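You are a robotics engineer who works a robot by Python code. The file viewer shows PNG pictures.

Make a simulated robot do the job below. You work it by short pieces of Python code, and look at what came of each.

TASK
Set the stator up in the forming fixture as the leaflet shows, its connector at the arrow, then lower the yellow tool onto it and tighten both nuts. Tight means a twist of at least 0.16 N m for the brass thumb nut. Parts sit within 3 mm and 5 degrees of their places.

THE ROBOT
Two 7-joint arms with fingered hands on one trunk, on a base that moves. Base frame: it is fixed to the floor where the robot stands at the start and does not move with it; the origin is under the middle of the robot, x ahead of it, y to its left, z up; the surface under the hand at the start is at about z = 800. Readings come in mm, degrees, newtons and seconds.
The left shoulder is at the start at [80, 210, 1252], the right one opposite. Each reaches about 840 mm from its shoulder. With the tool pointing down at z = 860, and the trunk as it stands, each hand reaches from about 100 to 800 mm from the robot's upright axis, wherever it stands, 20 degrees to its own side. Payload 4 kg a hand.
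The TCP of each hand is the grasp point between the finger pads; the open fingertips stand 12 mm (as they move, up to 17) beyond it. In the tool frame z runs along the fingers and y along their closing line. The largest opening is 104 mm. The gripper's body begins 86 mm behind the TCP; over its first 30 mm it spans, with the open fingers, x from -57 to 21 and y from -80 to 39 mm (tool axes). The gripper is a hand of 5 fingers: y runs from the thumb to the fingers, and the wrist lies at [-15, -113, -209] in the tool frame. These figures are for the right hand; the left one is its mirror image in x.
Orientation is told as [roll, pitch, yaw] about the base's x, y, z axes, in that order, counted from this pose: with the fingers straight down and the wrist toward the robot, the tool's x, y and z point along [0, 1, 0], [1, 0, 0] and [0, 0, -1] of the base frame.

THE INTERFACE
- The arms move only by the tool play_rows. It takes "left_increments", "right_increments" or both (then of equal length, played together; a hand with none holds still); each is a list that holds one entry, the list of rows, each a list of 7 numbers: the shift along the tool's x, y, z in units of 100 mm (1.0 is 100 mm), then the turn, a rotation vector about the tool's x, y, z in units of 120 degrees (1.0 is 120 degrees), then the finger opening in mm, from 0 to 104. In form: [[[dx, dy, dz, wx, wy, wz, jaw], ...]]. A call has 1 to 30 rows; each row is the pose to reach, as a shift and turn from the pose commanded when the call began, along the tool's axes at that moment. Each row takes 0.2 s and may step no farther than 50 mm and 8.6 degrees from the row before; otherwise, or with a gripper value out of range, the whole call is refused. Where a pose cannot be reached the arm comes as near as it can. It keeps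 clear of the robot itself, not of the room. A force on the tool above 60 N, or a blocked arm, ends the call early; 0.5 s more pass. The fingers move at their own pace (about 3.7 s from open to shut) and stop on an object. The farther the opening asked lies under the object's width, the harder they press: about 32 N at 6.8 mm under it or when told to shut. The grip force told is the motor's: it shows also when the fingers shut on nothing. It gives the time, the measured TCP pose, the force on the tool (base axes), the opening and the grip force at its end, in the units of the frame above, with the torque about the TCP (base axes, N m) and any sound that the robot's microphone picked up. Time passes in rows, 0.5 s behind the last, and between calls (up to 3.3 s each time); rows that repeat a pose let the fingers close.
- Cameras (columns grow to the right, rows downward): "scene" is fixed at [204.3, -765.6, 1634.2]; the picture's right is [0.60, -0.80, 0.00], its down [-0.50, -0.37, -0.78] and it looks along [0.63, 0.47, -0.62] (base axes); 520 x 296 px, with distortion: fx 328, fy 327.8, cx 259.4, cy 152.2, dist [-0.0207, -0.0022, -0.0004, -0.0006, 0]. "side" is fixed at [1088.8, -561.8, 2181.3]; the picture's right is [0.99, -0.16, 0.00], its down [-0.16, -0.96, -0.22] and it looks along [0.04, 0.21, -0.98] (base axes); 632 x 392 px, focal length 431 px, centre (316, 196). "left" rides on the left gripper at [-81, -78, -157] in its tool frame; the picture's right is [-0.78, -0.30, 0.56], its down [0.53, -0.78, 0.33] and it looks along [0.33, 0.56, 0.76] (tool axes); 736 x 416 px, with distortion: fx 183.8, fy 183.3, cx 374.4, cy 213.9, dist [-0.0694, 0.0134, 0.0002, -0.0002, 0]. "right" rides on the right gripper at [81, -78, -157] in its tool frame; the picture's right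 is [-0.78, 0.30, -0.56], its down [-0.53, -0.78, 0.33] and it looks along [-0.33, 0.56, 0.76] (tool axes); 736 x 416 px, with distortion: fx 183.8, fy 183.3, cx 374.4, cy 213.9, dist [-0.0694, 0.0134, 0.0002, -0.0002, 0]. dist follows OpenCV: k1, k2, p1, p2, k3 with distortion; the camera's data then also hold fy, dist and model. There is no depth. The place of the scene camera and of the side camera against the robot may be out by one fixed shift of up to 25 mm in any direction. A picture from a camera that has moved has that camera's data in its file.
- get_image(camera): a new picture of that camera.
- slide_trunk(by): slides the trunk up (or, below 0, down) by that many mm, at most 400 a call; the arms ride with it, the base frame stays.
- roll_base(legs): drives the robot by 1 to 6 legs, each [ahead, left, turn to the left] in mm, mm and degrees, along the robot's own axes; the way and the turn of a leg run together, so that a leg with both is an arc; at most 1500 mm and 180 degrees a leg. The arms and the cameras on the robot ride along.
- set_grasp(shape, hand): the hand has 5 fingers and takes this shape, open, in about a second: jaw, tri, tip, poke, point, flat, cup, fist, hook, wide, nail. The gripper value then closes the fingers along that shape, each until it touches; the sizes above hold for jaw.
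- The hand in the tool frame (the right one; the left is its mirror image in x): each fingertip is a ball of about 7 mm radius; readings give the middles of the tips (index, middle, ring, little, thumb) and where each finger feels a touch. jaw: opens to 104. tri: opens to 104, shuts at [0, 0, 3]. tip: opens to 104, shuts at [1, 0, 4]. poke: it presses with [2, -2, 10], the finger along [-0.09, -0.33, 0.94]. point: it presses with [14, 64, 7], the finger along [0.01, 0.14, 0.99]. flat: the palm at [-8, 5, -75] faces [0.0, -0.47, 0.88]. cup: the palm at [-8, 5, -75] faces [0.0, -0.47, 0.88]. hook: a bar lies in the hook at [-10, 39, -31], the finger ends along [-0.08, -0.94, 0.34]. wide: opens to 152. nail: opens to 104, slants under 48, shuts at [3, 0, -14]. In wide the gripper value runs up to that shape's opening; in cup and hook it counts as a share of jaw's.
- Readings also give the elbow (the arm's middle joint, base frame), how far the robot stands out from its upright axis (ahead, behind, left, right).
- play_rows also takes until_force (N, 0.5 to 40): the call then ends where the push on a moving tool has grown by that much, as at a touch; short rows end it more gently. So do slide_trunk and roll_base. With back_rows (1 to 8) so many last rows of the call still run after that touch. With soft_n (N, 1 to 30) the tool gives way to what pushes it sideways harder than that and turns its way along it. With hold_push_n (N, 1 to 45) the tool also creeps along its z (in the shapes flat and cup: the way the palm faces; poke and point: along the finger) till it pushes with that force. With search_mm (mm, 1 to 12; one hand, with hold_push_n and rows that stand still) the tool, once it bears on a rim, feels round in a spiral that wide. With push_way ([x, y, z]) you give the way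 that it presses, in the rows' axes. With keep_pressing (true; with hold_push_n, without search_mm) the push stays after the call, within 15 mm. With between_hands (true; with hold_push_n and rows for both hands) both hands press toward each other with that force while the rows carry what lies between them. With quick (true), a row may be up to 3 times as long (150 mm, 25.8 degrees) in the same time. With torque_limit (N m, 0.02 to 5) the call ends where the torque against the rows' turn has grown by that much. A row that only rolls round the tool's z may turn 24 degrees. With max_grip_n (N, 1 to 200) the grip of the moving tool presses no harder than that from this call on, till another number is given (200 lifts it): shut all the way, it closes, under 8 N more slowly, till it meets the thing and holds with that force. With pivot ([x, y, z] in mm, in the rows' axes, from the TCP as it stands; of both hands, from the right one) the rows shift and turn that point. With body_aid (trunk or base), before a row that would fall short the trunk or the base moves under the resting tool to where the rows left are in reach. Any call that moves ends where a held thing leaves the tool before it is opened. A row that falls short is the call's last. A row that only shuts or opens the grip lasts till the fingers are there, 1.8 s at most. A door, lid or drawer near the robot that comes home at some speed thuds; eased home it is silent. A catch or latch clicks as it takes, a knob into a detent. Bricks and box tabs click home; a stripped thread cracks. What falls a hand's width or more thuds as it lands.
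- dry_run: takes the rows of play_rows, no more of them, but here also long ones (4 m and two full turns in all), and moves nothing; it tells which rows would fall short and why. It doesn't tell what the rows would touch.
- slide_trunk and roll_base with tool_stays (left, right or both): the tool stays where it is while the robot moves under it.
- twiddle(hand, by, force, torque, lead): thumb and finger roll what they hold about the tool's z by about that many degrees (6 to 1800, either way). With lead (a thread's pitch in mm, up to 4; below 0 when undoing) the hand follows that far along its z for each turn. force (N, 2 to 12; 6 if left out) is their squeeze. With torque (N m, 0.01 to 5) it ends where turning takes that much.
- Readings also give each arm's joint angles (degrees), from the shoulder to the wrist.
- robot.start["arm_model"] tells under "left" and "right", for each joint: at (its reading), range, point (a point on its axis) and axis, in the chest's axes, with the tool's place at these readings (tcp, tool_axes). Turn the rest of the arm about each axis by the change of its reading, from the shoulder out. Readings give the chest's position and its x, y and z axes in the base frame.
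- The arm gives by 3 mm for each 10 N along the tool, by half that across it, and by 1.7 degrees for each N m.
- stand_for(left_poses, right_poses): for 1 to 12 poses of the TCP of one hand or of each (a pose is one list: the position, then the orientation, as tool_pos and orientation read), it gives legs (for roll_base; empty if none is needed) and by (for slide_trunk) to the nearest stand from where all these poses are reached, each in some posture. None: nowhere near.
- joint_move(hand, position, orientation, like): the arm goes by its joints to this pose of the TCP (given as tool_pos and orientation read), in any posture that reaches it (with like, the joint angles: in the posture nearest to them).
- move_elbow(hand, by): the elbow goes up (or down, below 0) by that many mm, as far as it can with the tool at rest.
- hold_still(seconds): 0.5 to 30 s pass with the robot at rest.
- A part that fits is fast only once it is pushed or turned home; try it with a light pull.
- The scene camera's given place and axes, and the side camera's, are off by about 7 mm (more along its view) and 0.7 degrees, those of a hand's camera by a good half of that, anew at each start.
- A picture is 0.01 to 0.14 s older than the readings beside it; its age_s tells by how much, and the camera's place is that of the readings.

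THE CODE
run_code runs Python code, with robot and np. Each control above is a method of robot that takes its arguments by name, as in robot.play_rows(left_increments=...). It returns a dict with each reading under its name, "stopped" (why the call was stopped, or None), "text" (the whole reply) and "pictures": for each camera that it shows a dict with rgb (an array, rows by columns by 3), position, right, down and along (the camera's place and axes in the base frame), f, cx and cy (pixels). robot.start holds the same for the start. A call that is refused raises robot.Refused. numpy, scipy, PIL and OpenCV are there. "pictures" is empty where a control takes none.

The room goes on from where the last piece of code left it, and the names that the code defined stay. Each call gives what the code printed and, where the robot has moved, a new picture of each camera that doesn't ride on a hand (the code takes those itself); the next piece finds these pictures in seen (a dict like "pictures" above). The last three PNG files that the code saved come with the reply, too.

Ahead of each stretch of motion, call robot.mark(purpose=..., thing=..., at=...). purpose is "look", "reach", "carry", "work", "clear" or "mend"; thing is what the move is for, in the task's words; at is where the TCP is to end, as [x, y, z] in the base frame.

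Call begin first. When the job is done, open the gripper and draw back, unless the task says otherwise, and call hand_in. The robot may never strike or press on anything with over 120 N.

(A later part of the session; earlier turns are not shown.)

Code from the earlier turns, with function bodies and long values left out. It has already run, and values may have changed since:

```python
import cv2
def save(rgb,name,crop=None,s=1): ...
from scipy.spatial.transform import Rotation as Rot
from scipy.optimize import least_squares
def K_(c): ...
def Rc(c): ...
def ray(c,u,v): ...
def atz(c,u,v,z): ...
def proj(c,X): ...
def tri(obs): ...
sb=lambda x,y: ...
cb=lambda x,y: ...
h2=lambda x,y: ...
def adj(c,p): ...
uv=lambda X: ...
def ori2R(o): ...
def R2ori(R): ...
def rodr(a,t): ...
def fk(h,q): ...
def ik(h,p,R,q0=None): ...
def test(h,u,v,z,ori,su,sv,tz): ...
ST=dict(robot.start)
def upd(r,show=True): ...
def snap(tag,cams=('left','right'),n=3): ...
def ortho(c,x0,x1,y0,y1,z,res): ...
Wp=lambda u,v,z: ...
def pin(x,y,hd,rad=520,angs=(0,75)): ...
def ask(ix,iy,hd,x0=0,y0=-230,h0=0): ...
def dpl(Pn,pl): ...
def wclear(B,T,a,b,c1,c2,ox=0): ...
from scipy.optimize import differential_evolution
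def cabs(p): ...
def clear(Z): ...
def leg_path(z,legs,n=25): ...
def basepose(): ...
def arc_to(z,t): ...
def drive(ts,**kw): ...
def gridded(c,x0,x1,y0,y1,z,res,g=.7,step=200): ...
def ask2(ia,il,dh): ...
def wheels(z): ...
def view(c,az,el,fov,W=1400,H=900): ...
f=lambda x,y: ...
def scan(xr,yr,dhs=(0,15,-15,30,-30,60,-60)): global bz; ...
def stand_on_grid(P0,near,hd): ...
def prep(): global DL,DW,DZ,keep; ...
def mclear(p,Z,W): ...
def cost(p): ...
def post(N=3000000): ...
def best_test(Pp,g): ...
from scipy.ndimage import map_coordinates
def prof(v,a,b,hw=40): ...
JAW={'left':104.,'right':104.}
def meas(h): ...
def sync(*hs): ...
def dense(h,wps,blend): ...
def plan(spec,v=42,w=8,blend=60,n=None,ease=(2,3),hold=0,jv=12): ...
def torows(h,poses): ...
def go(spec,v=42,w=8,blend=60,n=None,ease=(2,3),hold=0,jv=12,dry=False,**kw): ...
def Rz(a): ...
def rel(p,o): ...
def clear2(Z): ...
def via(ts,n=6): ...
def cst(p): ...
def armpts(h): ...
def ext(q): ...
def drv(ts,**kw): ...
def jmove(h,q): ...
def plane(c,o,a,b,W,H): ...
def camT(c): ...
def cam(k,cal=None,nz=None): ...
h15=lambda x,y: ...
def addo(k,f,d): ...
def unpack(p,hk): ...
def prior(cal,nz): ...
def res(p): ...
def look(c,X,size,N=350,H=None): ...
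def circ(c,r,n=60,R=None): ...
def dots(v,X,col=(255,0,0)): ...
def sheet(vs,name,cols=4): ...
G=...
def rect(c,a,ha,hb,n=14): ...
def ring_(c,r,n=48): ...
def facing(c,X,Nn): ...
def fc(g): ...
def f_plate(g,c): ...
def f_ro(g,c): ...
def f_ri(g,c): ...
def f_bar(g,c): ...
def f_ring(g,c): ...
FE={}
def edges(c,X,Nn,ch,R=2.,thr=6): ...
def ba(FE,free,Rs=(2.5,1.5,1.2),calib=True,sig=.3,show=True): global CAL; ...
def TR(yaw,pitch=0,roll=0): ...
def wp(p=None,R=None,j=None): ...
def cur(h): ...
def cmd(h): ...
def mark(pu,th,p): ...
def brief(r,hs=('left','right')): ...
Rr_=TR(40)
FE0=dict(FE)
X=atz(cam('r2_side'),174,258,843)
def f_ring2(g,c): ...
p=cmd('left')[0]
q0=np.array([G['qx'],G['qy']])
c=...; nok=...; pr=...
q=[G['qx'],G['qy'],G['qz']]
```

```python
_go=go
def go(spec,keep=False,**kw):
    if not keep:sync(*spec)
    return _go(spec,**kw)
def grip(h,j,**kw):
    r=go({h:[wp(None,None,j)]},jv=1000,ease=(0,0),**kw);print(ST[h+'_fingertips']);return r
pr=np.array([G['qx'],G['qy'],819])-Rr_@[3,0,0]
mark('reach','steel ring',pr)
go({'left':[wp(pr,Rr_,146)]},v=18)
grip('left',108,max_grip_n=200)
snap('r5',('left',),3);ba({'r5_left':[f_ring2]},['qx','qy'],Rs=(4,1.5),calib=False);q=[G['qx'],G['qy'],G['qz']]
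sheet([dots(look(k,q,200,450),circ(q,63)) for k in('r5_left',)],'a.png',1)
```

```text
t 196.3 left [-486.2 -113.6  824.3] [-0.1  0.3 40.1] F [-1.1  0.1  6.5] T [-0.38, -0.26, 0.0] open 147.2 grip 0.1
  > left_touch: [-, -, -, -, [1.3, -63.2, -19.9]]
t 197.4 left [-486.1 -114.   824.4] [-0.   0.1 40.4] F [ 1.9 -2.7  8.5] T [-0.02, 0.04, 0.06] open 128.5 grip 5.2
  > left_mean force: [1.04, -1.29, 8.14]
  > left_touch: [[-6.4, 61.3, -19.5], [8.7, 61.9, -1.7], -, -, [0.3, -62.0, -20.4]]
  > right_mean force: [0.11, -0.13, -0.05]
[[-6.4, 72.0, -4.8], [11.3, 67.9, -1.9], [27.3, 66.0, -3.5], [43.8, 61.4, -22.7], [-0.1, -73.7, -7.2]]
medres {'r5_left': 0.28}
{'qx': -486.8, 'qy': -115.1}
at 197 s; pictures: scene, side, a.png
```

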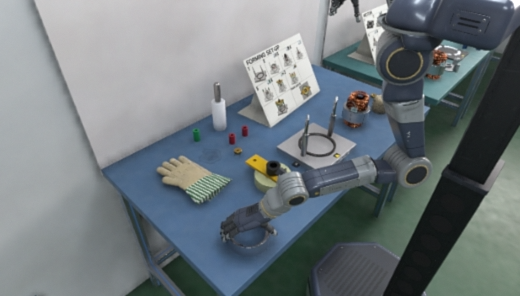

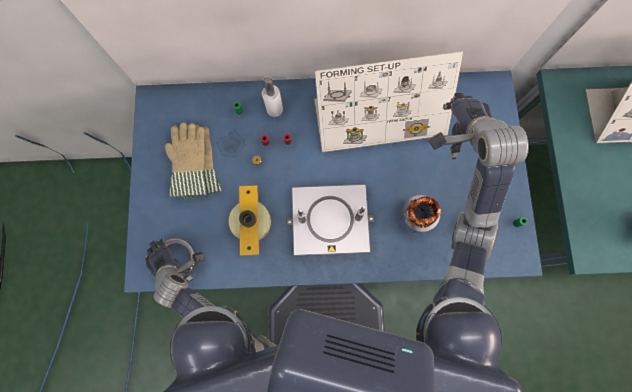

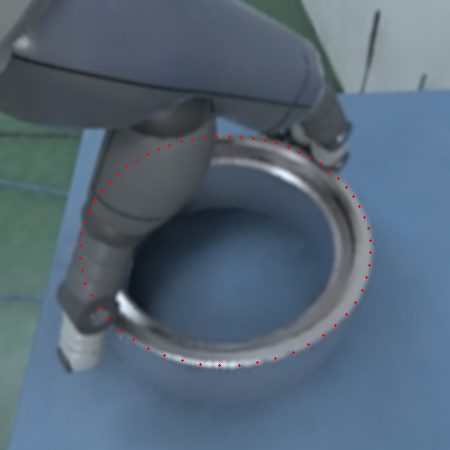

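```python
p=cur('left')[0]
go({'left':[wp(cmd('left')[0]+[0,0,2.5],None,100)]},keep=True,jv=1000,ease=(0,0),hold=3);print(ST['left_fingertips'])
```

```text
t 198.3 left [-486.3 -115.2  824.2] [ 0.   0.  40.4] F [-0.2 -0.8  3.6] T [-0.06, -0.02, 0.13] open 127.9 grip 5.4
  > left_mean force: [1.18, -1.23, 3.87]
  > left_touch: [[-8.4, 61.9, -19.7], [8.8, 62.5, -0.6], -, -, [0.9, -62.7, -19.2]]
  > right_mean force: [-0.19, 0.08, -0.12]
[[-6.4, 69.6, -5.5], [11.2, 66.6, -1.3], [28.5, 64.3, -2.0], [42.9, 61.6, -21.5], [-1.3, -73.6, -5.9]]
at 198 s; pictures: scene, side
```

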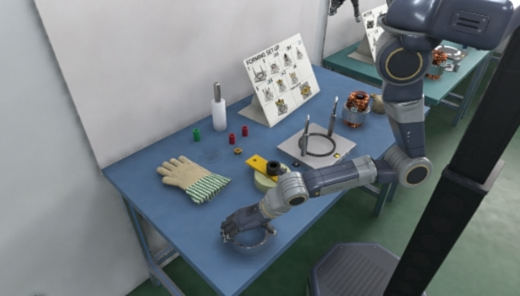

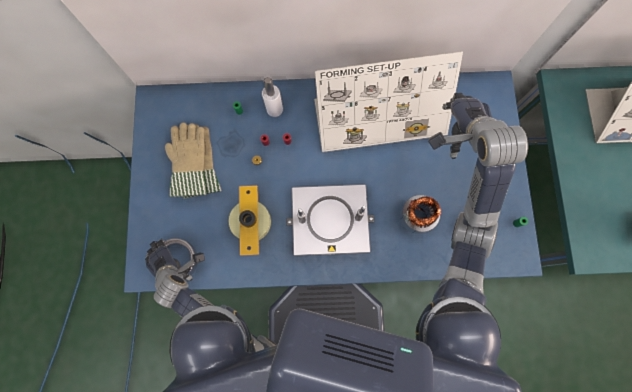

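```python
pr=np.array([G['qx'],G['qy'],830])-Rr_@[2,0,0]
mark('mend','steel ring',pr)
go({'left':[wp(pr,Rr_,136)]},jv=1000,ease=(0,0),hold=1)
grip('left',0);
```

```text
t 199.2 left [-486.1 -112.   829. ] [ 0.   0.1 39.9] F [0.  0.8 0.8] T [0.0, 0.0, 0.0] open 136.5 grip 0.0
  > left_touch: [-, -, -, -, [-0.4, -63.7, -14.8]]
t 200.7 left [-486.1 -113.1  829.9] [ 0.1  0.3 39.6] F [-0.5 -1.1  4.6] T [-0.15, -0.15, -0.1] open 118.7 grip 27.8
  > left_mean force: [-0.52, -0.09, 2.05]
  > left_touch: [[-7.3, 60.1, -13.5], [9.2, 61.2, 1.0], [26.1, 55.4, -2.2], -, [0.5, -63.6, -12.5]]
  > right_mean force: [-0.04, 0.16, 0.06]
[[-5.6, 66.7, -2.9], [10.8, 64.8, 0.9], [27.7, 61.1, -1.3], [41.3, 54.3, -17.6], [0.6, -69.6, -3.2]]
at 201 s; pictures: scene, side
```

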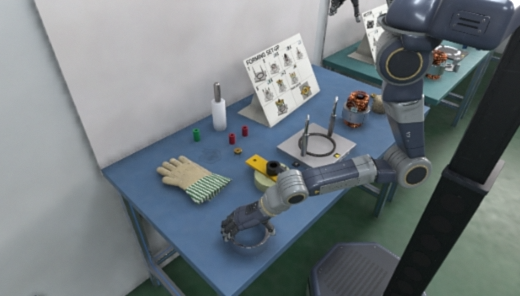

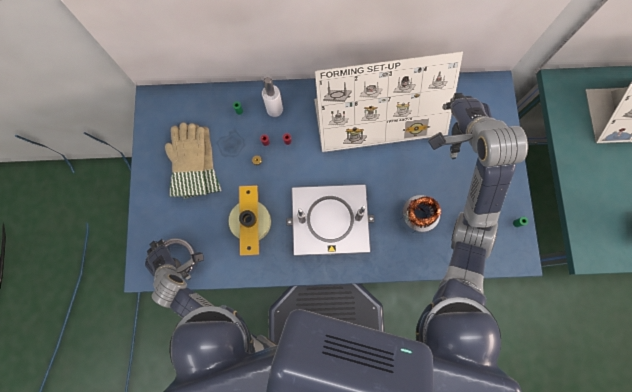

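```python
def camTool(k):
    c=cam(k,nz={});d=dict(c);d['position']=c['tR'].T@(c['position']-c['tp'])
    for a in('right','down','along'):d[a]=c['tR'].T@c[a]
    return d
def fit(cs,fn,x0,sd,Rs=(4,2,1.3),thr=6):
    x=np.array(x0,float);x0=x.copy()
    for R in Rs:
        E=[[edges(c,*f,R,thr) for f in fn(x,c)] for c in cs]
        def res(x):return np.concatenate([(x-x0)/sd]+[((proj(c,f[0])-e[0])*e[1]).sum(1)[e[2]]/.3 for c,Ec in zip(cs,E) for f,e in zip(fn(x,c),Ec)])
        s=least_squares(res,x,loss='cauchy',f_scale=1.5);x=s.x
    print('fit',np.round(x,2).tolist(),'n',len(s.fun)-len(x),'med',round(float(np.median(np.abs(s.fun[len(x):])))*.3,2));return x
def tilt(a,b):return Rot.from_rotvec(np.radians([a,b,0])).as_matrix()
def tring(c,r,R,n=72):
    X=circ(c,r,n,R);Nn=(X-c)/r;return X,np.c_[Nn,np.cross(Nn,R[:,2])]
RED=np.array([1.,0,0])
def m_ring(x,c):return [tring(x[:3],63.3,tilt(x[3],x[4]))+(RED,)]
mark('carry','steel ring',[G['fx'],G['fy'],852])
go({'left':[wp(cur('left')[0]+[0,0,35])]},v=12)
snap('r6',('left',),3);p=cur('left')[0]
x=fit([cam('r6_left')],m_ring,np.r_[p+[0,0,13],0,0],[10,10,10,10,10]);print(x[:3]-p)
sheet([dots(look('r6_left',x[:3],200,400),m_ring(x,0)[0][0])],'a.png',1)
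```

```text
ENDED EARLY/OFF []
t 202.0 left [-485.9 -111.   862.6] [ 0.1  0.  39.8] F [-0.5  0.6 -0.1] T [0.04, 0.0, 0.01] open 31.1 grip 0.1
  > stopped in row 6 (left hand): the held thing left the tool; the commanded pose is now the measured one
fit [-484.36, -111.61, 871.38, -17.82, 10.07] n 16 med 0.23
[ 1.5 -0.6  8.8]
at 203 s; pictures: scene, side, a.png
```

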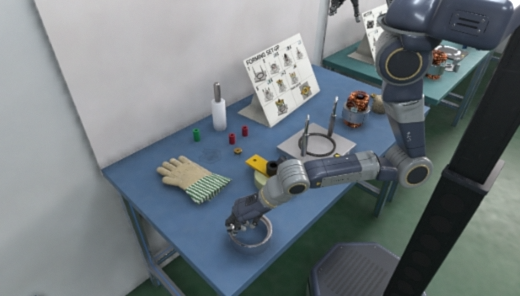

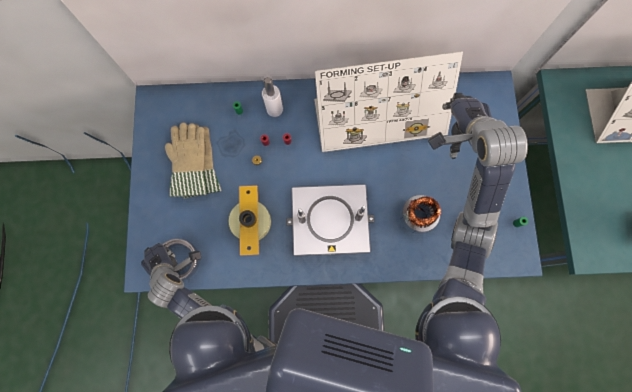

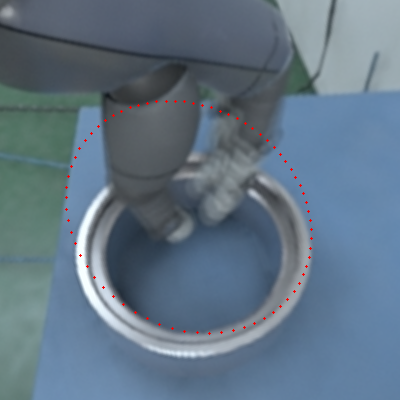

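```python
ba({'r6_left':[f_ring2]},['qx','qy'],Rs=(6,3,1.5),calib=False);q=np.array([G['qx'],G['qy'],0])
Rg=TR(35,20);pg=q+TR(35)@[-2,57,0]+[0,0,824]
mark('mend','steel ring',pg)
JAW['left']=20.
go({'left':[wp(pg+[0,0,48],Rg,40)]},v=25,jv=6)
go({'left':[wp(pg,Rg,40)]},v=18)
snap('r7',('left',),2)
if 'left_touch' not in ST['text']:grip('left',0)
snap('r8',('left',),3);q=[G['qx'],G['qy'],G['qz']]
sheet([dots(look(k,q,220,400),circ(q,63)) for k in('r7_left','r8_left')],'a.png',2)
```

```text
medres {'r6_left': 0.46}
{'qx': -481.4, 'qy': -115.5}
t 205.0 left [-511.9  -69.5  870.5] [-0.1 20.  35.1] F [-0.1 -0.6  0.1] T [0.01, 0.0, 0.01] open 38.4 grip 0.1
t 206.7 left [-513.4  -66.2  824.6] [-0.1 19.7 35.1] F [-0.   0.4  0.6] T [-0.02, -0.03, 0.02] open 38.4 grip 0.1
t 208.8 left [-512.4  -67.2  824.6] [-0.1 19.4 35.2] F [ 0.8 -1.1  0.3] T [0.28, 0.23, 0.03] open 4.9 grip 31.9
  > left_mean force: [0.21, -0.11, 0.12]
  > left_touch: [[-5.3, 6.6, 6.4], [7.5, 7.1, 8.2], [25.2, -1.3, 2.0], -, [0.2, -9.2, -2.1]]
  > right_mean force: [-0.09, 0.04, 0.09]
[[-5.1, 10.2, 3.8], [10.2, 9.8, 4.1], [28.2, 4.1, 1.2], [43.0, 5.9, -11.8], [-0.4, -13.3, 3.0]]
at 209 s; pictures: scene, side, a.png
```

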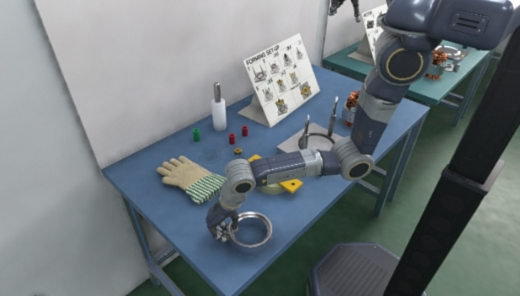

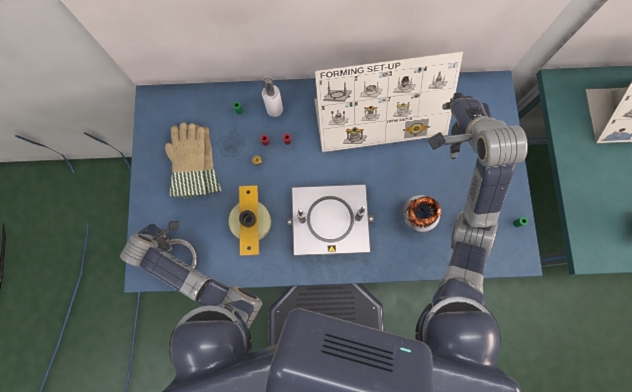

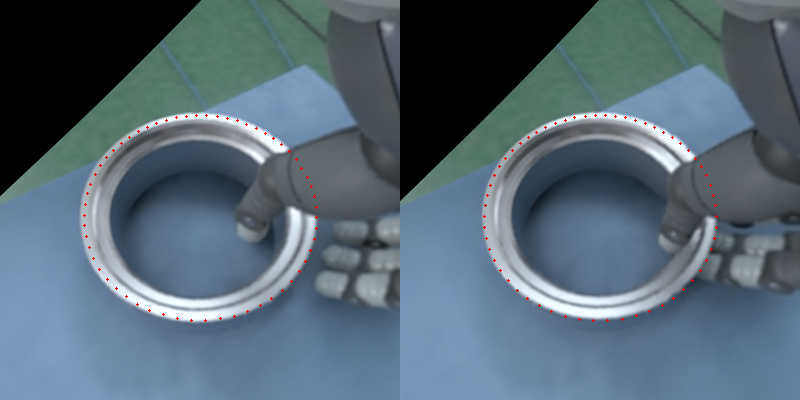

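```python
mark('carry','steel ring',[-20,48,846])
p0=cur('left')[0]
go({'left':[wp(p0+[0,0,36])]},v=10)
snap('r9',('left',),3);p=cur('left')[0]
x=fit([cam('r9_left')],m_ring,np.r_[q+p-p0,0,0],[10,10,10,10,10],Rs=(7,4,2,1.3));print(x[:3]-p)
sheet([dots(look('r9_left',x[:3],200,400),m_ring(x,0)[0][0])],'a.png',1)
```

```text
t 210.7 left [-514.2  -66.4  859.8] [-0.1 19.  35.1] F [  0.3  -0.1 -11.7] T [0.43, 0.35, 0.0] open 4.4 grip 32.3
  > left_touch: [[-6.9, 8.7, 7.2], [7.2, 10.2, 12.2], [22.7, -0.1, 4.6], -, [-0.9, -10.8, 1.0]]
fit [-479.01, -116.79, 860.47, 12.85, 8.19] n 39 med 0.09
[ 35.2 -50.4   0.7]
at 211 s; pictures: scene, side, a.png
```

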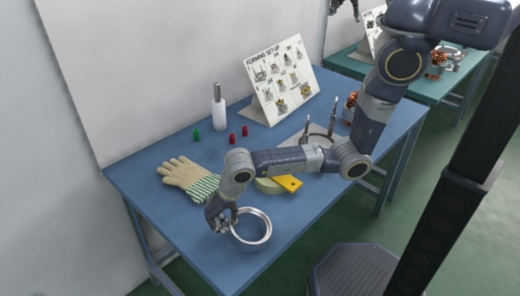

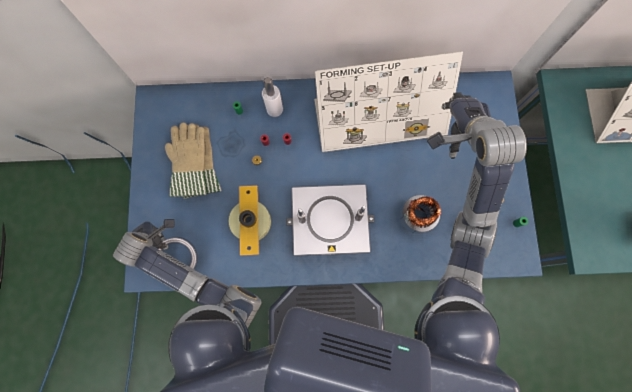

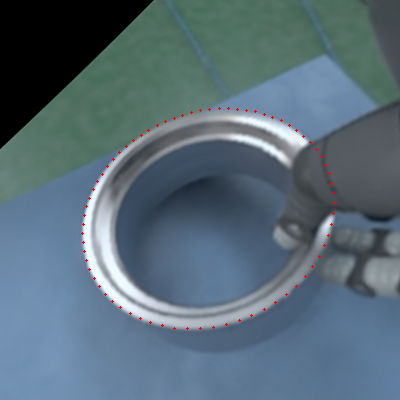

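```python
print(ST['left_fingertips'])
def inhand(x):
    p,R=cur('left');return R.T@(x[:3]-p),R.T@tilt(x[3],x[4])[:,2]
def ax2t(a):
    w=np.cross([0,0,1],a);return np.degrees(w/max(np.linalg.norm(w),1e-9)*np.arccos(np.clip(a[2],-1,1)))[:2]
def ringnow(tag,Rs=(7,4,2,1.3)):
    global IH
    snap(tag,('left',),3);p,R=cur('left');x=fit([cam(tag+'_left')],m_ring,np.r_[p+R@IH[0],ax2t(R@IH[1])],[10,10,10,10,10],Rs=Rs);IH=inhand(x)
    a=tilt(x[3],x[4])[:,2];print('in hand',IH[0],np.degrees(np.arctan2(IH[1][:2],-IH[1][2])),'tilt',round(np.hypot(x[3],x[4]),1),'low',round(x[2]-44*a[2]-63*np.hypot(a[0],a[1]),1),'tips',ST['left_fingertips']);return x
IH=inhand(x);print(IH[0],np.degrees(np.arctan2(IH[1][:2],-IH[1][2])))
p=cur('left')[0]
go({'left':[wp(p+TR(35)@[0,-42,0]+[0,0,66],TR(35,-10))]},v=12,w=5)
x=ringnow('r10');sheet([dots(look('r10_left',x[:3],200,400),m_ring(x,0)[0][0])],'a.png',1)
```

```text
[[-6.8, 11.9, 5.1], [11.1, 12.1, 4.4], [26.9, 2.8, -0.3], [43.0, 5.9, -11.8], [-2.4, -14.8, 2.9]]
[  0.2 -58.3  19.4] [  0.7 -34.2]
ENDED EARLY/OFF ['left']
t 211.8 left [-506.1  -77.4  882.8] [ 0.2 10.4 35. ] F [-0.2 -0.2  0.3] T [0.01, 0.0, 0.0] open 0.0 grip 19.1
  > stopped in row 4 (left hand): the held thing left the tool; the commanded pose is now the measured one
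fit [-480.77, -119.55, 853.65, 13.73, 29.31] n 28 med 0.27
in hand [  3.2 -43.   37.5] [-19.5 -39.1] tilt 32.4 low 782.8 tips [[-5.6, 3.2, 3.5], [11.4, 5.2, 2.8], [27.8, 3.2, 0.2], [43.0, 5.9, -11.8], [0.5, -4.2, 2.2]]
at 212 s; pictures: scene, side, a.png
```

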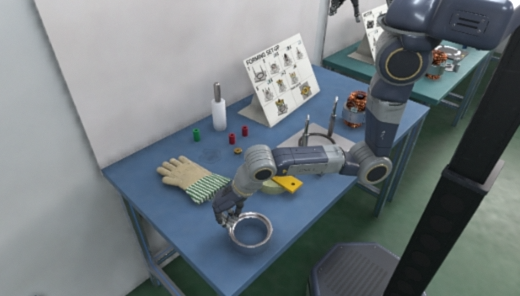

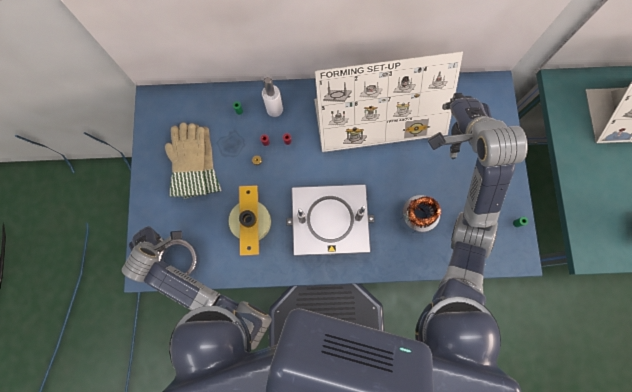

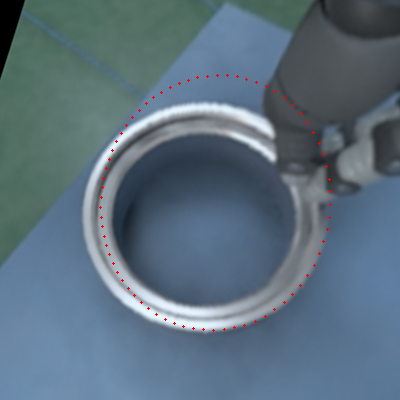

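```python
ba({'r10_left':[f_ring2]},['qx','qy'],Rs=(7,3,1.5),calib=False);q=np.array([G['qx'],G['qy'],0])
YW=35;Rg=TR(YW,20);pg=q+TR(YW)@[-2,56.5,0]+[0,0,820.5]
mark('mend','steel ring',pg)
JAW['left']=20.
go({'left':[wp(pg+[0,0,48],Rg,38)]},v=25,jv=4)
go({'left':[wp(pg,Rg,38)]},v=18)
if 'left_touch' not in ST['text']:
    grip('left',0)
    IH=inhand(np.r_[q[:2],843.5,0,0]);x=ringnow('r11',(3,2,1.3))
    e0=np.r_[x[:2],800.]-TR(YW)@[0,63,0];axv=TR(YW)@[-1,0,0];p0,R0_=cur('left')
    def piv(t):Rt=Rot.from_rotvec(axv*np.radians(t)).as_matrix();return wp(e0+Rt@(p0-e0),Rt@R0_)
    mark('carry','steel ring',[-20,48,846])
    go({'left':[piv(t) for t in np.linspace(6,72,12)]},w=6,blend=0)
    x=ringnow('r12');sheet([dots(look('r12_left',x[:3],200,400),m_ring(x,0)[0][0])],'a.png',1)
```

```text
medres {'r10_left': 0.12}
{'qx': -483.6, 'qy': -118.9}
t 213.7 left [-513.4  -71.4  869.2] [-0.4 19.8 34.9] F [ 0.2 -0.2  0.2] T [-0.01, -0.0, -0.02] open 36.8 grip 0.1
t 215.4 left [-515.1  -71.1  820.3] [ 0.3 19.8 35.1] F [-0.8  0.1  2.7] T [0.04, 0.09, 0.01] open 36.9 grip 0.0
  > left_touch: [[-10.0, 25.2, 11.9], -, -, -, -]
at 215 s; pictures: scene, side
```

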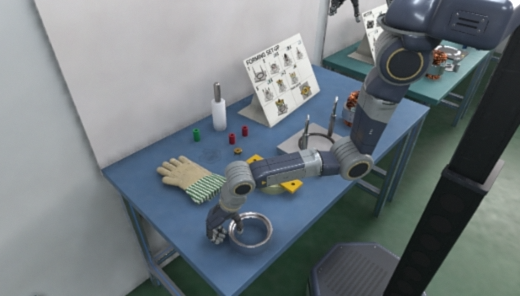

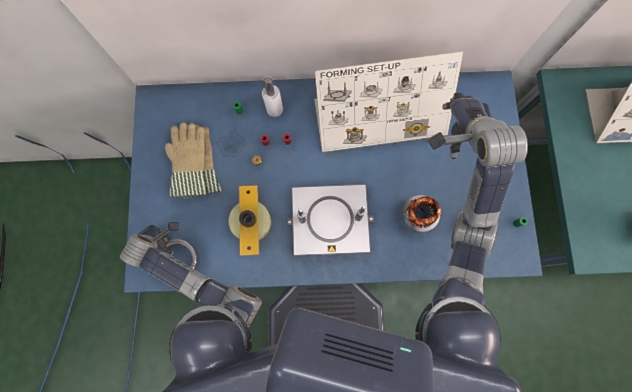

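```python
grip('left',0)
IH=inhand(np.r_[q[:2],843.5,0,0]);x=ringnow('r11',(3,2,1.3))
e0=np.r_[x[:2],800.]-TR(YW)@[0,63,0];axv=TR(YW)@[-1,0,0];p0,R0_=cur('left')
def piv(t):Rt=Rot.from_rotvec(axv*np.radians(t)).as_matrix();return wp(e0+Rt@(p0-e0),Rt@R0_)
mark('carry','steel ring',[-20,48,846])
spec={'left':[piv(t) for t in np.linspace(6,72,12)]}
if go(spec,w=6,blend=0,dry=True)['text'].startswith('every'):
    go(spec,w=6,blend=0)
    x=ringnow('r12');sheet([dots(look('r12_left',x[:3],200,400),m_ring(x,0)[0][0])],'a.png',1)
```

```text
t 217.3 left [-516.3  -72.   818. ] [ 0.4 19.5 35.2] F [-0.9 -1.4 -0.8] T [0.29, 0.21, 0.04] open 6.5 grip 32.2
  > left_mean force: [-0.35, 0.43, 0.35]
  > left_touch: [[-6.0, 8.0, 5.8], [8.2, 8.2, 9.0], -, -, [-1.2, -7.1, -1.4]]
  > right_mean force: [-0.16, 0.0, 0.19]
[[-5.9, 11.6, 4.1], [9.5, 11.8, 3.8], [27.8, 5.1, 0.3], [43.3, 7.4, -11.7], [-1.1, -11.2, 2.2]]
fit [-482.4, -118.04, 844.54, -0.13, 0.08] n 65 med 0.16
in hand [ -1.2 -62.7  -6. ] [  0.3 -19.4] tilt 0.1 low 800.4 tips [[-5.9, 11.6, 4.1], [9.5, 11.8, 3.8], [27.8, 5.1, 0.3], [43.3, 7.4, -11.7], [-1.1, -11.2, 2.2]]
dry 15 every row is in reach
left fingertips at the last pose, as now bent (base frame): [[684.0, -428.0, 930.0], [670.0, -435.0, 930.0], [657.0, -450.0, 926.0], [648.0, -465.0, 936.0], [687.0, -444.0, 913.0]]
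t 221.6 left [-458.3 -152.7  922.3] [  0.4 -52.   34.8] F [ -1.   -0.1 -13.7] T [0.24, 0.24, -0.03] open 5.3 grip 31.9
  > left_touch: [[-5.4, 3.7, 4.1], [8.9, 5.1, 6.7], [24.8, -2.4, 1.7], -, [0.0, -11.5, -2.5]]
fit [-440.08, -183.87, 870.6, 54.21, 41.61] n 35 med 0.13
in hand [  2.8 -62.9   3.5] [ -2.3 -16.3] tilt 68.3 low 795.8 tips [[-4.6, 8.0, 2.7], [12.2, 8.2, 2.6], [26.7, 1.8, -1.0], [43.3, 7.4, -11.7], [-1.1, -13.8, 2.6]]
at 222 s; pictures: scene, side, a.png
```

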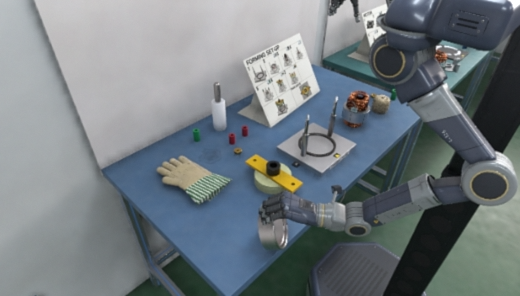

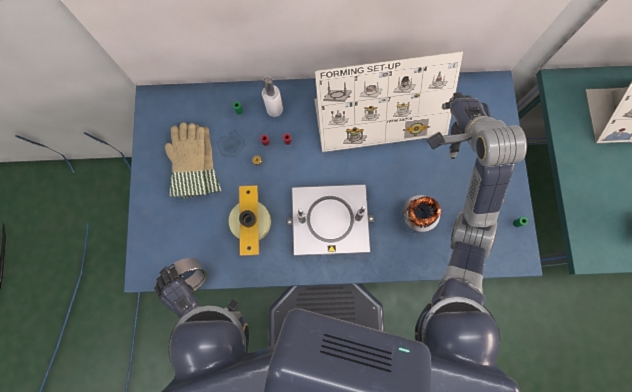

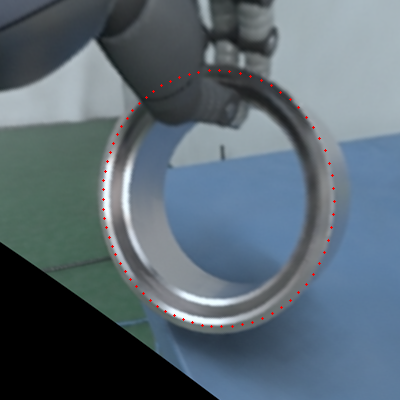

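```python
c=cam('r11_left');x11=np.array([-482.4,-118.04,844.54,0,0]);IH0=(c['tR'].T@(x11[:3]-c['tp']),c['tR'].T@[0,0,1.])
def ringdots(x):
    R=tilt(x[3],x[4]);return np.vstack([circ(x[:3],63.3,40,R),circ(x[:3]-R[:,2]*9,49.5,40,R),circ(x[:3]-R[:,2]*44,49.5,40,R)])
p,R=cur('left');x=np.r_[p+R@IH0[0],ax2t(R@IH0[1])]
sheet([dots(look('r11_left',x11[:3],170,500),ringdots(x11)),dots(dots(look('r12_left',x[:3],170,500),ringdots(x)),p+np.array(ST['left_fingertips'])@R.T,(0,255,0))],'a.png',2)
```

```text
at 222 s; pictures: a.png
```

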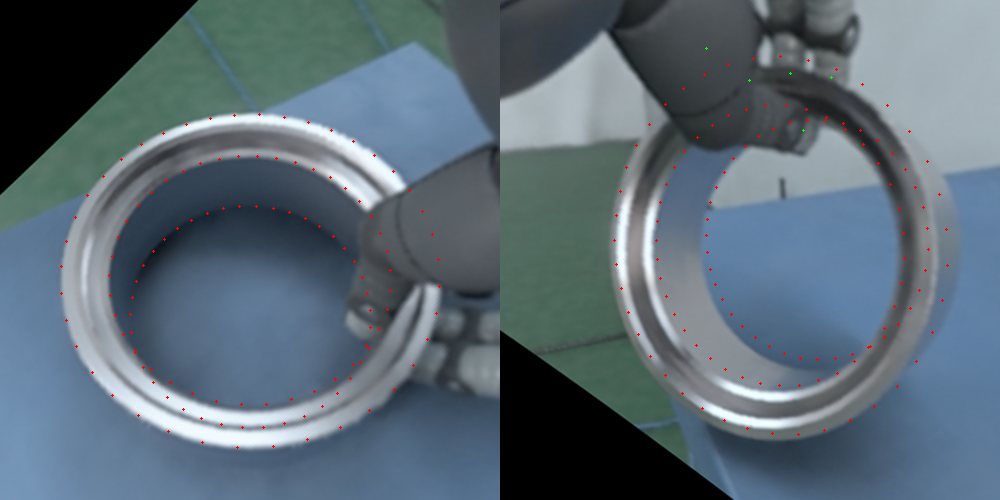

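```python
_edges=edges
def edges(c,X,Nn,ch,R=2.,thr=6):
    if ch is not None:return _edges(c,X,Nn,ch,R,thr)
    p=proj(c,X);T=np.cross(Nn,[0,0,1.]) if Nn.shape[1]==3 else Nn[:,3:]
    t=proj(c,X+T*.2)-p;t/=np.linalg.norm(t,axis=1)[:,None]+1e-12;n=np.c_[-t[:,1],t[:,0]]
    s=np.arange(-R-.5,R+.51,.125);q=p[:,None]+s[None,:,None]*n[:,None]
    pr=np.array([map_coordinates(c['rgb'][...,k],[q[...,1],q[...,0]],order=3,mode='nearest') for k in range(3)]);gr=np.linalg.norm(pr[...,:-8]-pr[...,8:],axis=0)/1.7;i=gr.argmax(1);Hh,Ww=c['rgb'].shape[:2]
    ok=(i>0)&(i<gr.shape[1]-1)&(gr.max(1)>thr)&(p[:,0]>3)&(p[:,0]<Ww-4)&(p[:,1]>3)&(p[:,1]<Hh-4)
    return p+s[4:-4][i][:,None]*n,n,ok
def m_ring(x,c):
    R=tilt(x[3],x[4]);return [tring(x[:3],63.2,R)+(None,),tring(x[:3]-R[:,2]*RS[0],RS[1],R)+(None,),tring(x[:3]-R[:,2]*44,RS[1],R)+(None,)]
RS=[9,49.5]
def m_r2(x,c):
    global RS
    RS=x[5:7];return m_ring(x,c)
xx=fit([cam('r11_left')],m_r2,np.r_[x11,9,49.5],[1,1,.3,.1,.1,3,3],Rs=(2,1.3));RS=list(xx[5:7])
IH=(IH0[0]+[0,-3,2],IH0[1]);x=ringnow('r12',(2.5,2,1.3))
FC=np.array([G['fx'],G['fy'],G['zp']]);YF=22
def lay(t,dz=0,dr=0):
    # tool pose for ring tilt t with its low edge on the plate
    a=IH[1];y=-IH[0]-a*(-IH[0]@a);y/=np.linalg.norm(y);Bt=np.c_[np.cross(y,a),y,a]
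    Bw=Rz(YF)@Rot.from_euler('x',t,degrees=True).as_matrix();e=FC+Rz(YF)@[0,-63.2+6.3*np.tan(np.radians(t))+dr,dz]
    top=e+Bw@[0,63.2,44];R=Bw@Bt.T;return top-R@IH[0],R
pl_,Rl=lay(70,22);print(pl_,R2ori(Rl))
p,R=cur('left')
spec={'left':[wp(p+[10,0,75],R),wp([pl_[0]+10,-150,992],Rl),wp(pl_,Rl)]}
if go(spec,v=32,blend=70,dry=True)['text'].startswith('every'):
    go(spec,v=32,blend=70,ease=(3,4))
    x=ringnow('r13',(2.5,2,1.3));print(ST['left_joint angles'])
    sheet([dots(dots(look('r13_left',x[:3],260,600),ringdots(x)),circ(FC+[0,0,6.4],64.3),(0,255,0))],'a.png',1)
```

```text
fit [-482.34, -117.89, 844.84, -0.06, -0.18, 10.27, 50.1] n 145 med 0.15
fit [-433.92, -189.78, 874.87, 57.35, 38.49] n 160 med 0.19
in hand [  1.1 -64.7  -5.8] [  1.3 -17.1] tilt 69.1 low 800.3 tips [[-4.6, 8.0, 2.7], [12.2, 8.2, 2.6], [26.7, 1.8, -1.0], [43.3, 7.4, -11.7], [-1.1, -13.8, 2.6]]
[  5.  -27.6 966.4] [ -0.2 -52.9 113.5]
dry 22 every row is in reach
left fingertips at the last pose, as now bent (base frame): [[1161.0, -363.0, 973.0], [1145.0, -368.0, 973.0], [1132.0, -378.0, 971.0], [1118.0, -388.0, 981.0], [1161.0, -377.0, 956.0]]
t 228.3 left [  3.5 -26.7 970. ] [ -0.5 -52.8  24.1] F [  0.    0.  -13.7] T [0.25, 0.12, 0.04] open 3.9 grip 31.3
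  > left_touch: [[-8.2, 2.8, 3.7], [9.9, 3.5, 5.2], [26.1, -3.6, -1.4], -, [0.4, -10.9, -2.0]]
fit [18.76, -63.92, 922.21, 60.48, 27.37] n 83 med 0.36
in hand [  1.2 -62.4  -3.1] [ -0.8 -13.6] tilt 66.4 low 846.9 tips [[-8.3, 7.4, 3.4], [12.2, 6.6, 3.1], [27.1, 1.1, -1.9], [43.3, 7.4, -11.7], [0.1, -15.1, 3.4]]
[43.9, -28.1, -88.0, 69.2, 56.3, 78.8, -70.0]
at 228 s; pictures: scene, side, a.png
```

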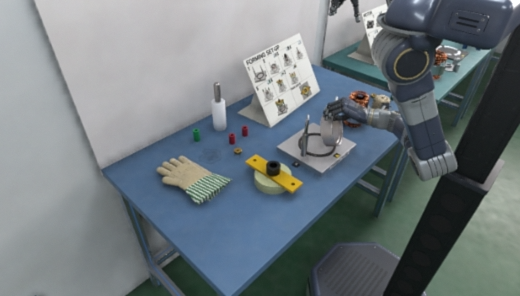

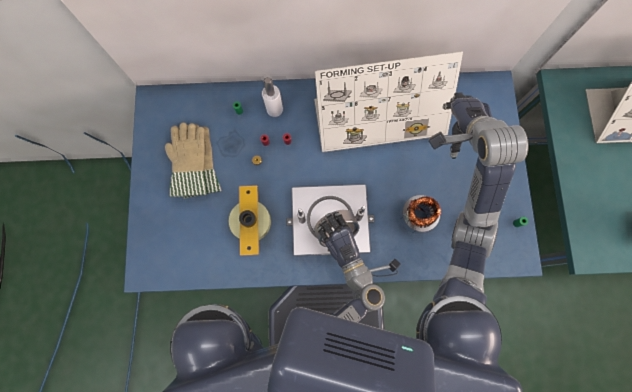

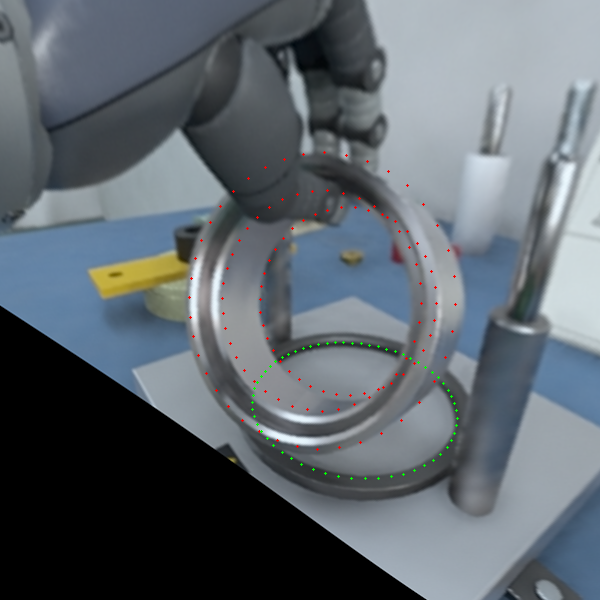

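```python
vv=look('r13_left',x[:3],260,600)
def fitcirc(v,groups,x0,sd):
    def res(x):
        R=tilt(x[3],x[4]);r=[(x-x0)/sd]
        for rad,dz,pp in groups:
            c=x[:3]+R[:,2]*dz;D=np.array([ray(v,*p) for p in pp]);t=((c-v['position'])@R[:,2])/(D@R[:,2]);r.append((np.linalg.norm(v['position']+D*t[:,None]-c,axis=1)-rad)/.7)
        return np.concatenate(r)
    s=least_squares(res,x0,loss='soft_l1');print('manual',s.x,round(s.cost,1));return s.x
x=fitcirc(vv,[(63.2,0,[(187,305),(195,380),(235,438),(295,453),(360,430),(405,365),(421,290),(405,215),(360,168),(315,157)]),(50,-10.3,[(222,300),(235,380),(295,414),(355,390),(390,330),(393,260),(370,208)]),(50,-44,[(262,310),(275,370),(325,402)])],x,10)
x=fit([cam('r13_left')],m_ring,x,[3,3,3,3,3],Rs=(1.5,1.2));IH=inhand(x);print(IH[0],np.degrees(np.arctan2(IH[1][:2],-IH[1][2])))
print('thumb below top',-(np.array(ST['left_fingertips'][4])-IH[0])@IH[1])
for t in(66,40,25,15,8,0):
    p,R=lay(t);cp_=p+R@[-81,-80,-157];print(t,p,R2ori(R),'cam',cp_)
spec={'left':[wp(*lay(t)) for t in(67,60,52,44,36,28,20,12,6,0)]};go(spec,w=6,v=14,blend=3,dry=True)
sheet([dots(vv,ringdots(x))],'a.png',1)
```

```text
manual [ 13.4 -71.5 923.1  60.4  12. ] 16.1
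fit [14.0, -72.37, 923.51, 61.59, 12.04] n 75 med 0.43
[  9.  -64.8  -8.6] [11.2 -9.3]
thumb below top 21.234567599619417
66 [  4.  -25.2 946.6] [  0.5 -56.2 123.6] cam [ 169.  -124.9  966.9]
40 [-12.1  14.5 920.9] [  6.3 -30.6 119.5] cam [ 143.8  -62.4 1006.9]
25 [-19.8  33.6 896.5] [  8.3 -15.7 118.7] cam [ 126.1  -18.7 1013.1]
15 [-23.6  43.  877.3] [  9.5  -5.8 118.5] cam [ 114.2   10.9 1010. ]
8 [-25.5  47.7 862.8] [ 10.3   1.2 118.4] cam [ 106.    31.2 1004.5]
0 [-26.8  51.1 845.5] [ 11.2   9.2 118.5] cam [ 97.   53.5 994.7]
dry 16 every row is in reach
left fingertips at the last pose, as now bent (base frame): [[1142.0, -282.0, 839.0], [1124.0, -288.0, 842.0], [1113.0, -298.0, 851.0], [1097.0, -295.0, 863.0], [1143.0, -304.0, 844.0]]
at 228 s; pictures: scene, side, a.png
```

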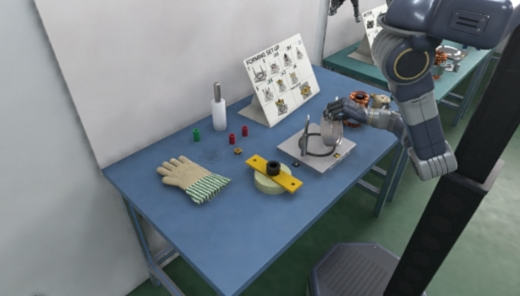

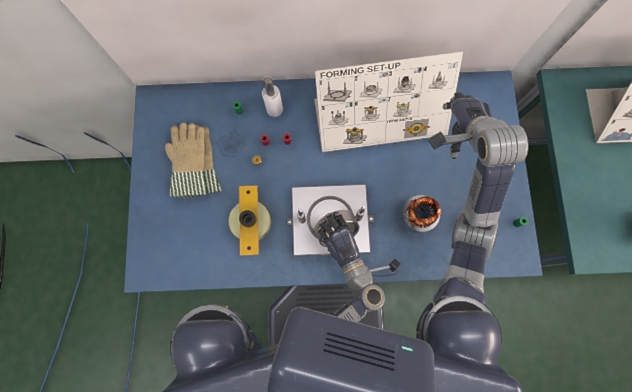

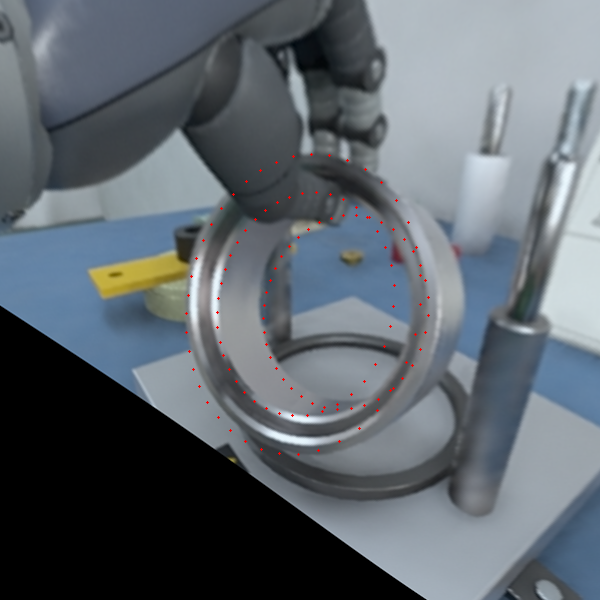

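```python
def gradim(c,s=.6):
    im=cv2.GaussianBlur(np.asarray(c['rgb'],np.float32),(0,0),s);return cv2.Sobel(im,cv2.CV_32F,1,0)/8,cv2.Sobel(im,cv2.CV_32F,0,1)/8
def gscore(v,gr,X,T,cap=6):
    p=proj(v,X);t=proj(v,X+.2*T)-p;t/=np.linalg.norm(t,axis=1)[:,None]+1e-9;m=p.astype(np.float32)[None]
    gx=cv2.remap(gr[0],m,None,cv2.INTER_LINEAR)[0];gy=cv2.remap(gr[1],m,None,cv2.INTER_LINEAR)[0]
    return np.tanh(np.linalg.norm(gx*t[:,1:2]-gy*t[:,0:1],axis=1)/1.7/cap)
def ringvis(x,v):
    R=tilt(x[3],x[4]);a=R[:,2];o=v['position'];out=[]
    for r,dz,kind in((63.2,0,0),(50,-10.3,1),(50,-44,2),(63.2,-44,3)):
        X,NT=tring(x[:3]+a*dz,r,R,90);m=np.ones(len(X),bool)
        def thru(zz,rr):c=x[:3]+a*zz;D=o-X;return np.linalg.norm(X+D*(((c-X)@a)/(D@a))[:,None]-c,axis=1)<rr
        if kind==1:m=thru(0,57)
        if kind==2:m=thru(-10.3,50)
        if kind==3:m=((o-X)*NT[:,:3]).sum(1)>0
        out.append(np.c_[X,NT[:,3:]][m])
    return np.vstack(out)
def gfit(v,fn,x0,rad,seed=0,it=60):
    gr=gradim(v,1.5)
    def f(x):E=fn(x,v);return -gscore(v,gr,E[:,:3],E[:,3:]).mean()
    s=differential_evolution(f,list(zip(np.array(x0)-rad,np.array(x0)+rad)),seed=seed,maxiter=it,popsize=15,tol=1e-3);print('gfit',s.x,round(s.fun,3));return s.x
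x=gfit(vv,ringvis,[16,-68,922,60,20],np.array([10,12,8,12,14]),it=120)
IH=inhand(x);print(IH[0],np.degrees(np.arctan2(IH[1][:2],-IH[1][2])),'thumb below top',-(np.array(ST['left_fingertips'][4])-IH[0])@IH[1])
for t in(66,25,15,8,0):
    p,R=lay(t);print(t,p,R2ori(R),'cam',p+R@[-81,-80,-157])
sheet([dots(look('r13_left',x[:3],190,500),ringvis(x,vv)[:,:3])],'a.png',1)
```

```text
gfit [ 17.7 -69.1 921.   63.7  23.8] -0.646
[  4.3 -66.   -5.9] [  2.9 -15.1] thumb below top 22.384489240051863
66 [  3.1 -23.1 945. ] [ -2.4 -50.7 117.6] cam [ 150.  -143.4  984.4]
25 [-20.   34.2 893.9] [  1.4  -9.9 115.6] cam [ 101.9  -24.3 1032.9]
15 [-23.6  43.1 874.6] [  2.    0.1 115.5] cam [  88.7    8.5 1028.8]
8 [-25.4  47.5 860.1] [  2.4   7.1 115.6] cam [  79.7   30.8 1022.2]
0 [-26.6  50.5 842.8] [  2.9  15.1 115.7] cam [  69.8   55.3 1011. ]
at 228 s; pictures: a.png
```

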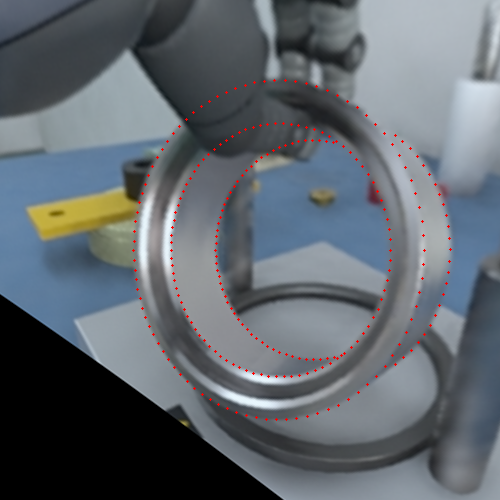

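```python
IH1=IH;W=[]
for t in(67,60,52,44,36,28,20,14,9):
    f=np.clip((67-t)/40,0,1);a=(1-f)*IH1[1]+f*IH0[1];IH=((1-f)*IH1[0]+f*np.array([2,-63.5,-3.]),a/np.linalg.norm(a));p,R=lay(t,0,1);W.append(wp(p,R))
print(p+R@[-81,-80,-157])
mark('carry','steel ring',lay(0)[0])
go({'left':W},w=6,v=14,blend=3)
snap('r14',('left','right'),3);p,R=cur('left');x=np.r_[p+R@IH[0],ax2t(R@IH[1])];vv=look('r14_left',x[:3],260,600)
x=gfit(vv,ringvis,x,np.array([8,8,6,6,6]),it=100);IH=inhand(x);a=tilt(x[3],x[4])[:,2];print('bottom centre',x[:3]-44*a-FC)
sheet([dots(dots(look(k,x[:3]-[0,0,20],190,500),ringvis(x,cam(k))[:,:3]),circ(FC+[0,0,6.4],64.3),(0,255,0)) for k in('r14_left','r14_right')],'a.png',2)
```

```text
[  70.2   32.1 1029.5]
t 231.8 left [-24.8  46.4 858.2] [ 0.3 10.3 23.8] F [-2.3  0.8 -8.5] T [0.27, 0.18, -0.08] open 4.0 grip 32.3
  > left_touch: [[-11.9, 6.8, 5.5], [7.5, 6.8, 9.2], [23.5, -0.2, 1.2], -, [-2.9, -8.0, -0.4]]
gfit [ -4.3 -11.  875.2   5.8  -1.1] -0.69
bottom centre [-0.2  0.7  9.5]
at 232 s; pictures: scene, side, a.png
```

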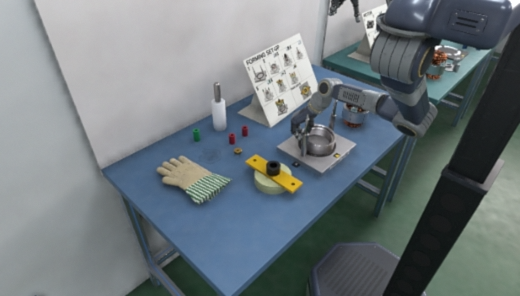

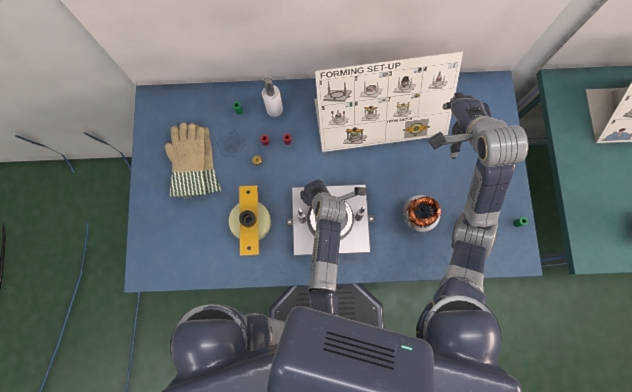

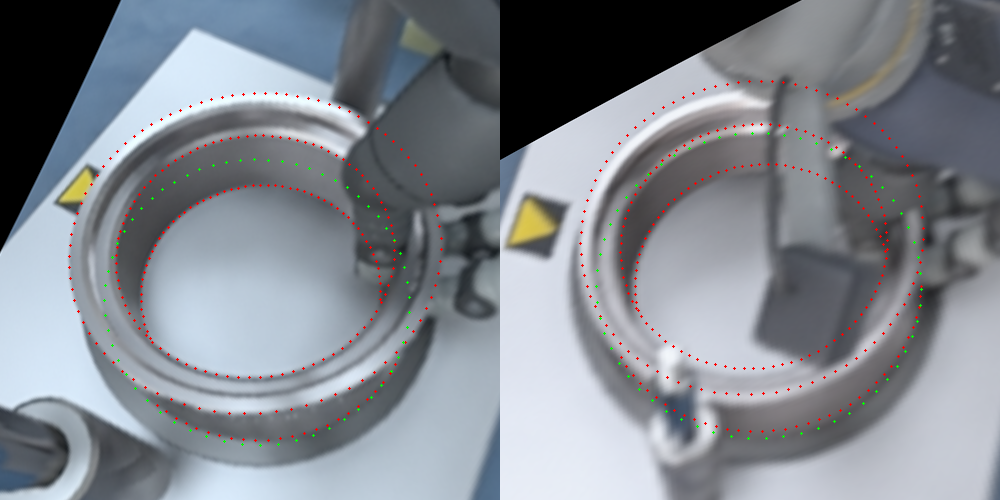

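```python
p,R=cur('left');p1,R1=lay(0);print(p1,R2ori(R1))
go({'left':[wp(p1+[0,0,.5],TR(23.8,18,-1.5))]},w=4,v=6)
def ringfit(tag):
    snap(tag,('left',),3);x=np.r_[FC+[0,0,46],0,0];vv=look(tag+'_left',x[:3],260,600)
    x=gfit(vv,ringvis,x,np.array([6,6,7,5,5]),it=100);a=tilt(x[3],x[4])[:,2];print('bottom centre',x[:3]-44*a-FC);return x
x=ringfit('r15')
sheet([dots(look('r15_left',x[:3]-[0,0,20],190,500),ringvis(x,cam('r15_left'))[:,:3])],'a.png',1)
```

```text
[-25.5  47.7 843.6] [  3.8  15.2 115.9]
t 233.1 left [-25.   47.2 849. ] [-1.5 17.5 23.2] F [-4.5 -3.   1. ] T [0.41, 0.35, -0.19] open 4.6 grip 32.3
  > left_touch: [[-4.4, 7.3, 4.5], [8.9, 8.0, 9.8], [24.5, -0.3, 1.3], -, [-0.8, -8.5, -3.1]]
gfit [ -4.1  -4.5 872.4   1.6  -3. ] -0.72
bottom centre [1.5 3.9 6.6]
at 233 s; pictures: scene, side, a.png
```

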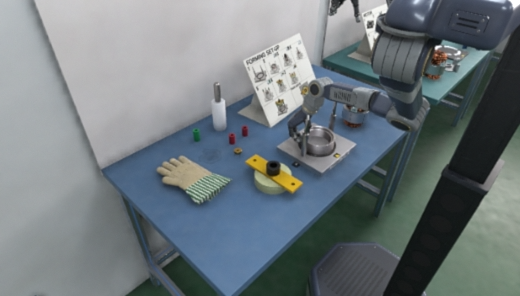

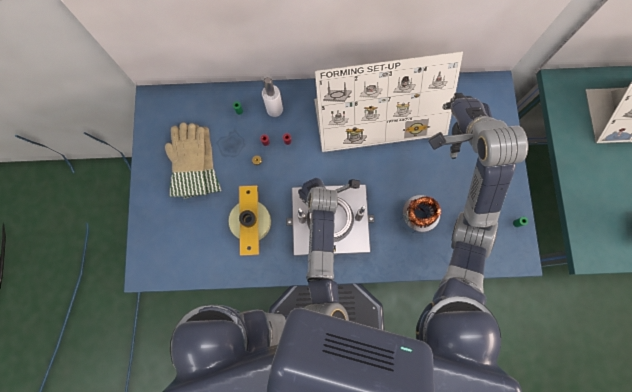

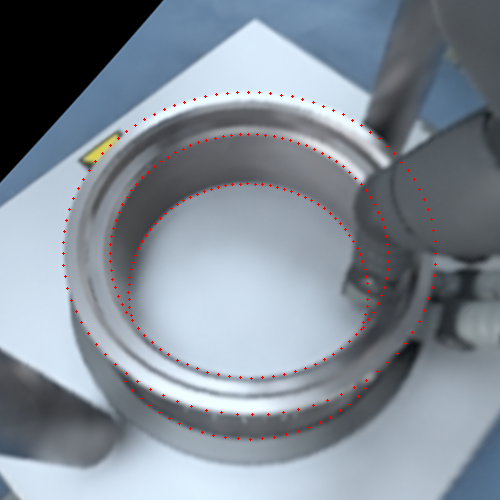

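```python
p,R=cmd('left');print(p)
go({'left':[wp(p+[-2.5,-3.5,0],TR(23.8,17,0)),wp(p+[-2.5,-3.5,-3],TR(23.8,17,1))]},keep=True,w=2,v=2.5)
x=ringfit('r16')
sheet([dots(look('r16_left',x[:3]-[0,0,20],190,500),ringvis(x,cam('r16_left'))[:,:3])],'a.png',1)
```

```text
[-25.5  47.7 844.1]
t 234.4 left [-26.   45.  846.2] [ 0.4 16.8 23.5] F [-1.6  4.4 -1.5] T [0.41, 0.19, -0.13] open 4.6 grip 32.1
  > left_touch: [[-1.7, 7.8, 5.7], [10.0, 7.6, 8.0], [25.2, -1.5, 1.2], -, [1.1, -8.9, -0.2]]
gfit [ -5.1  -8.5 869.3  -0.7  -0. ] -0.707
bottom centre [-1.8 -1.9  3.4]
at 234 s; pictures: scene, side, a.png
```

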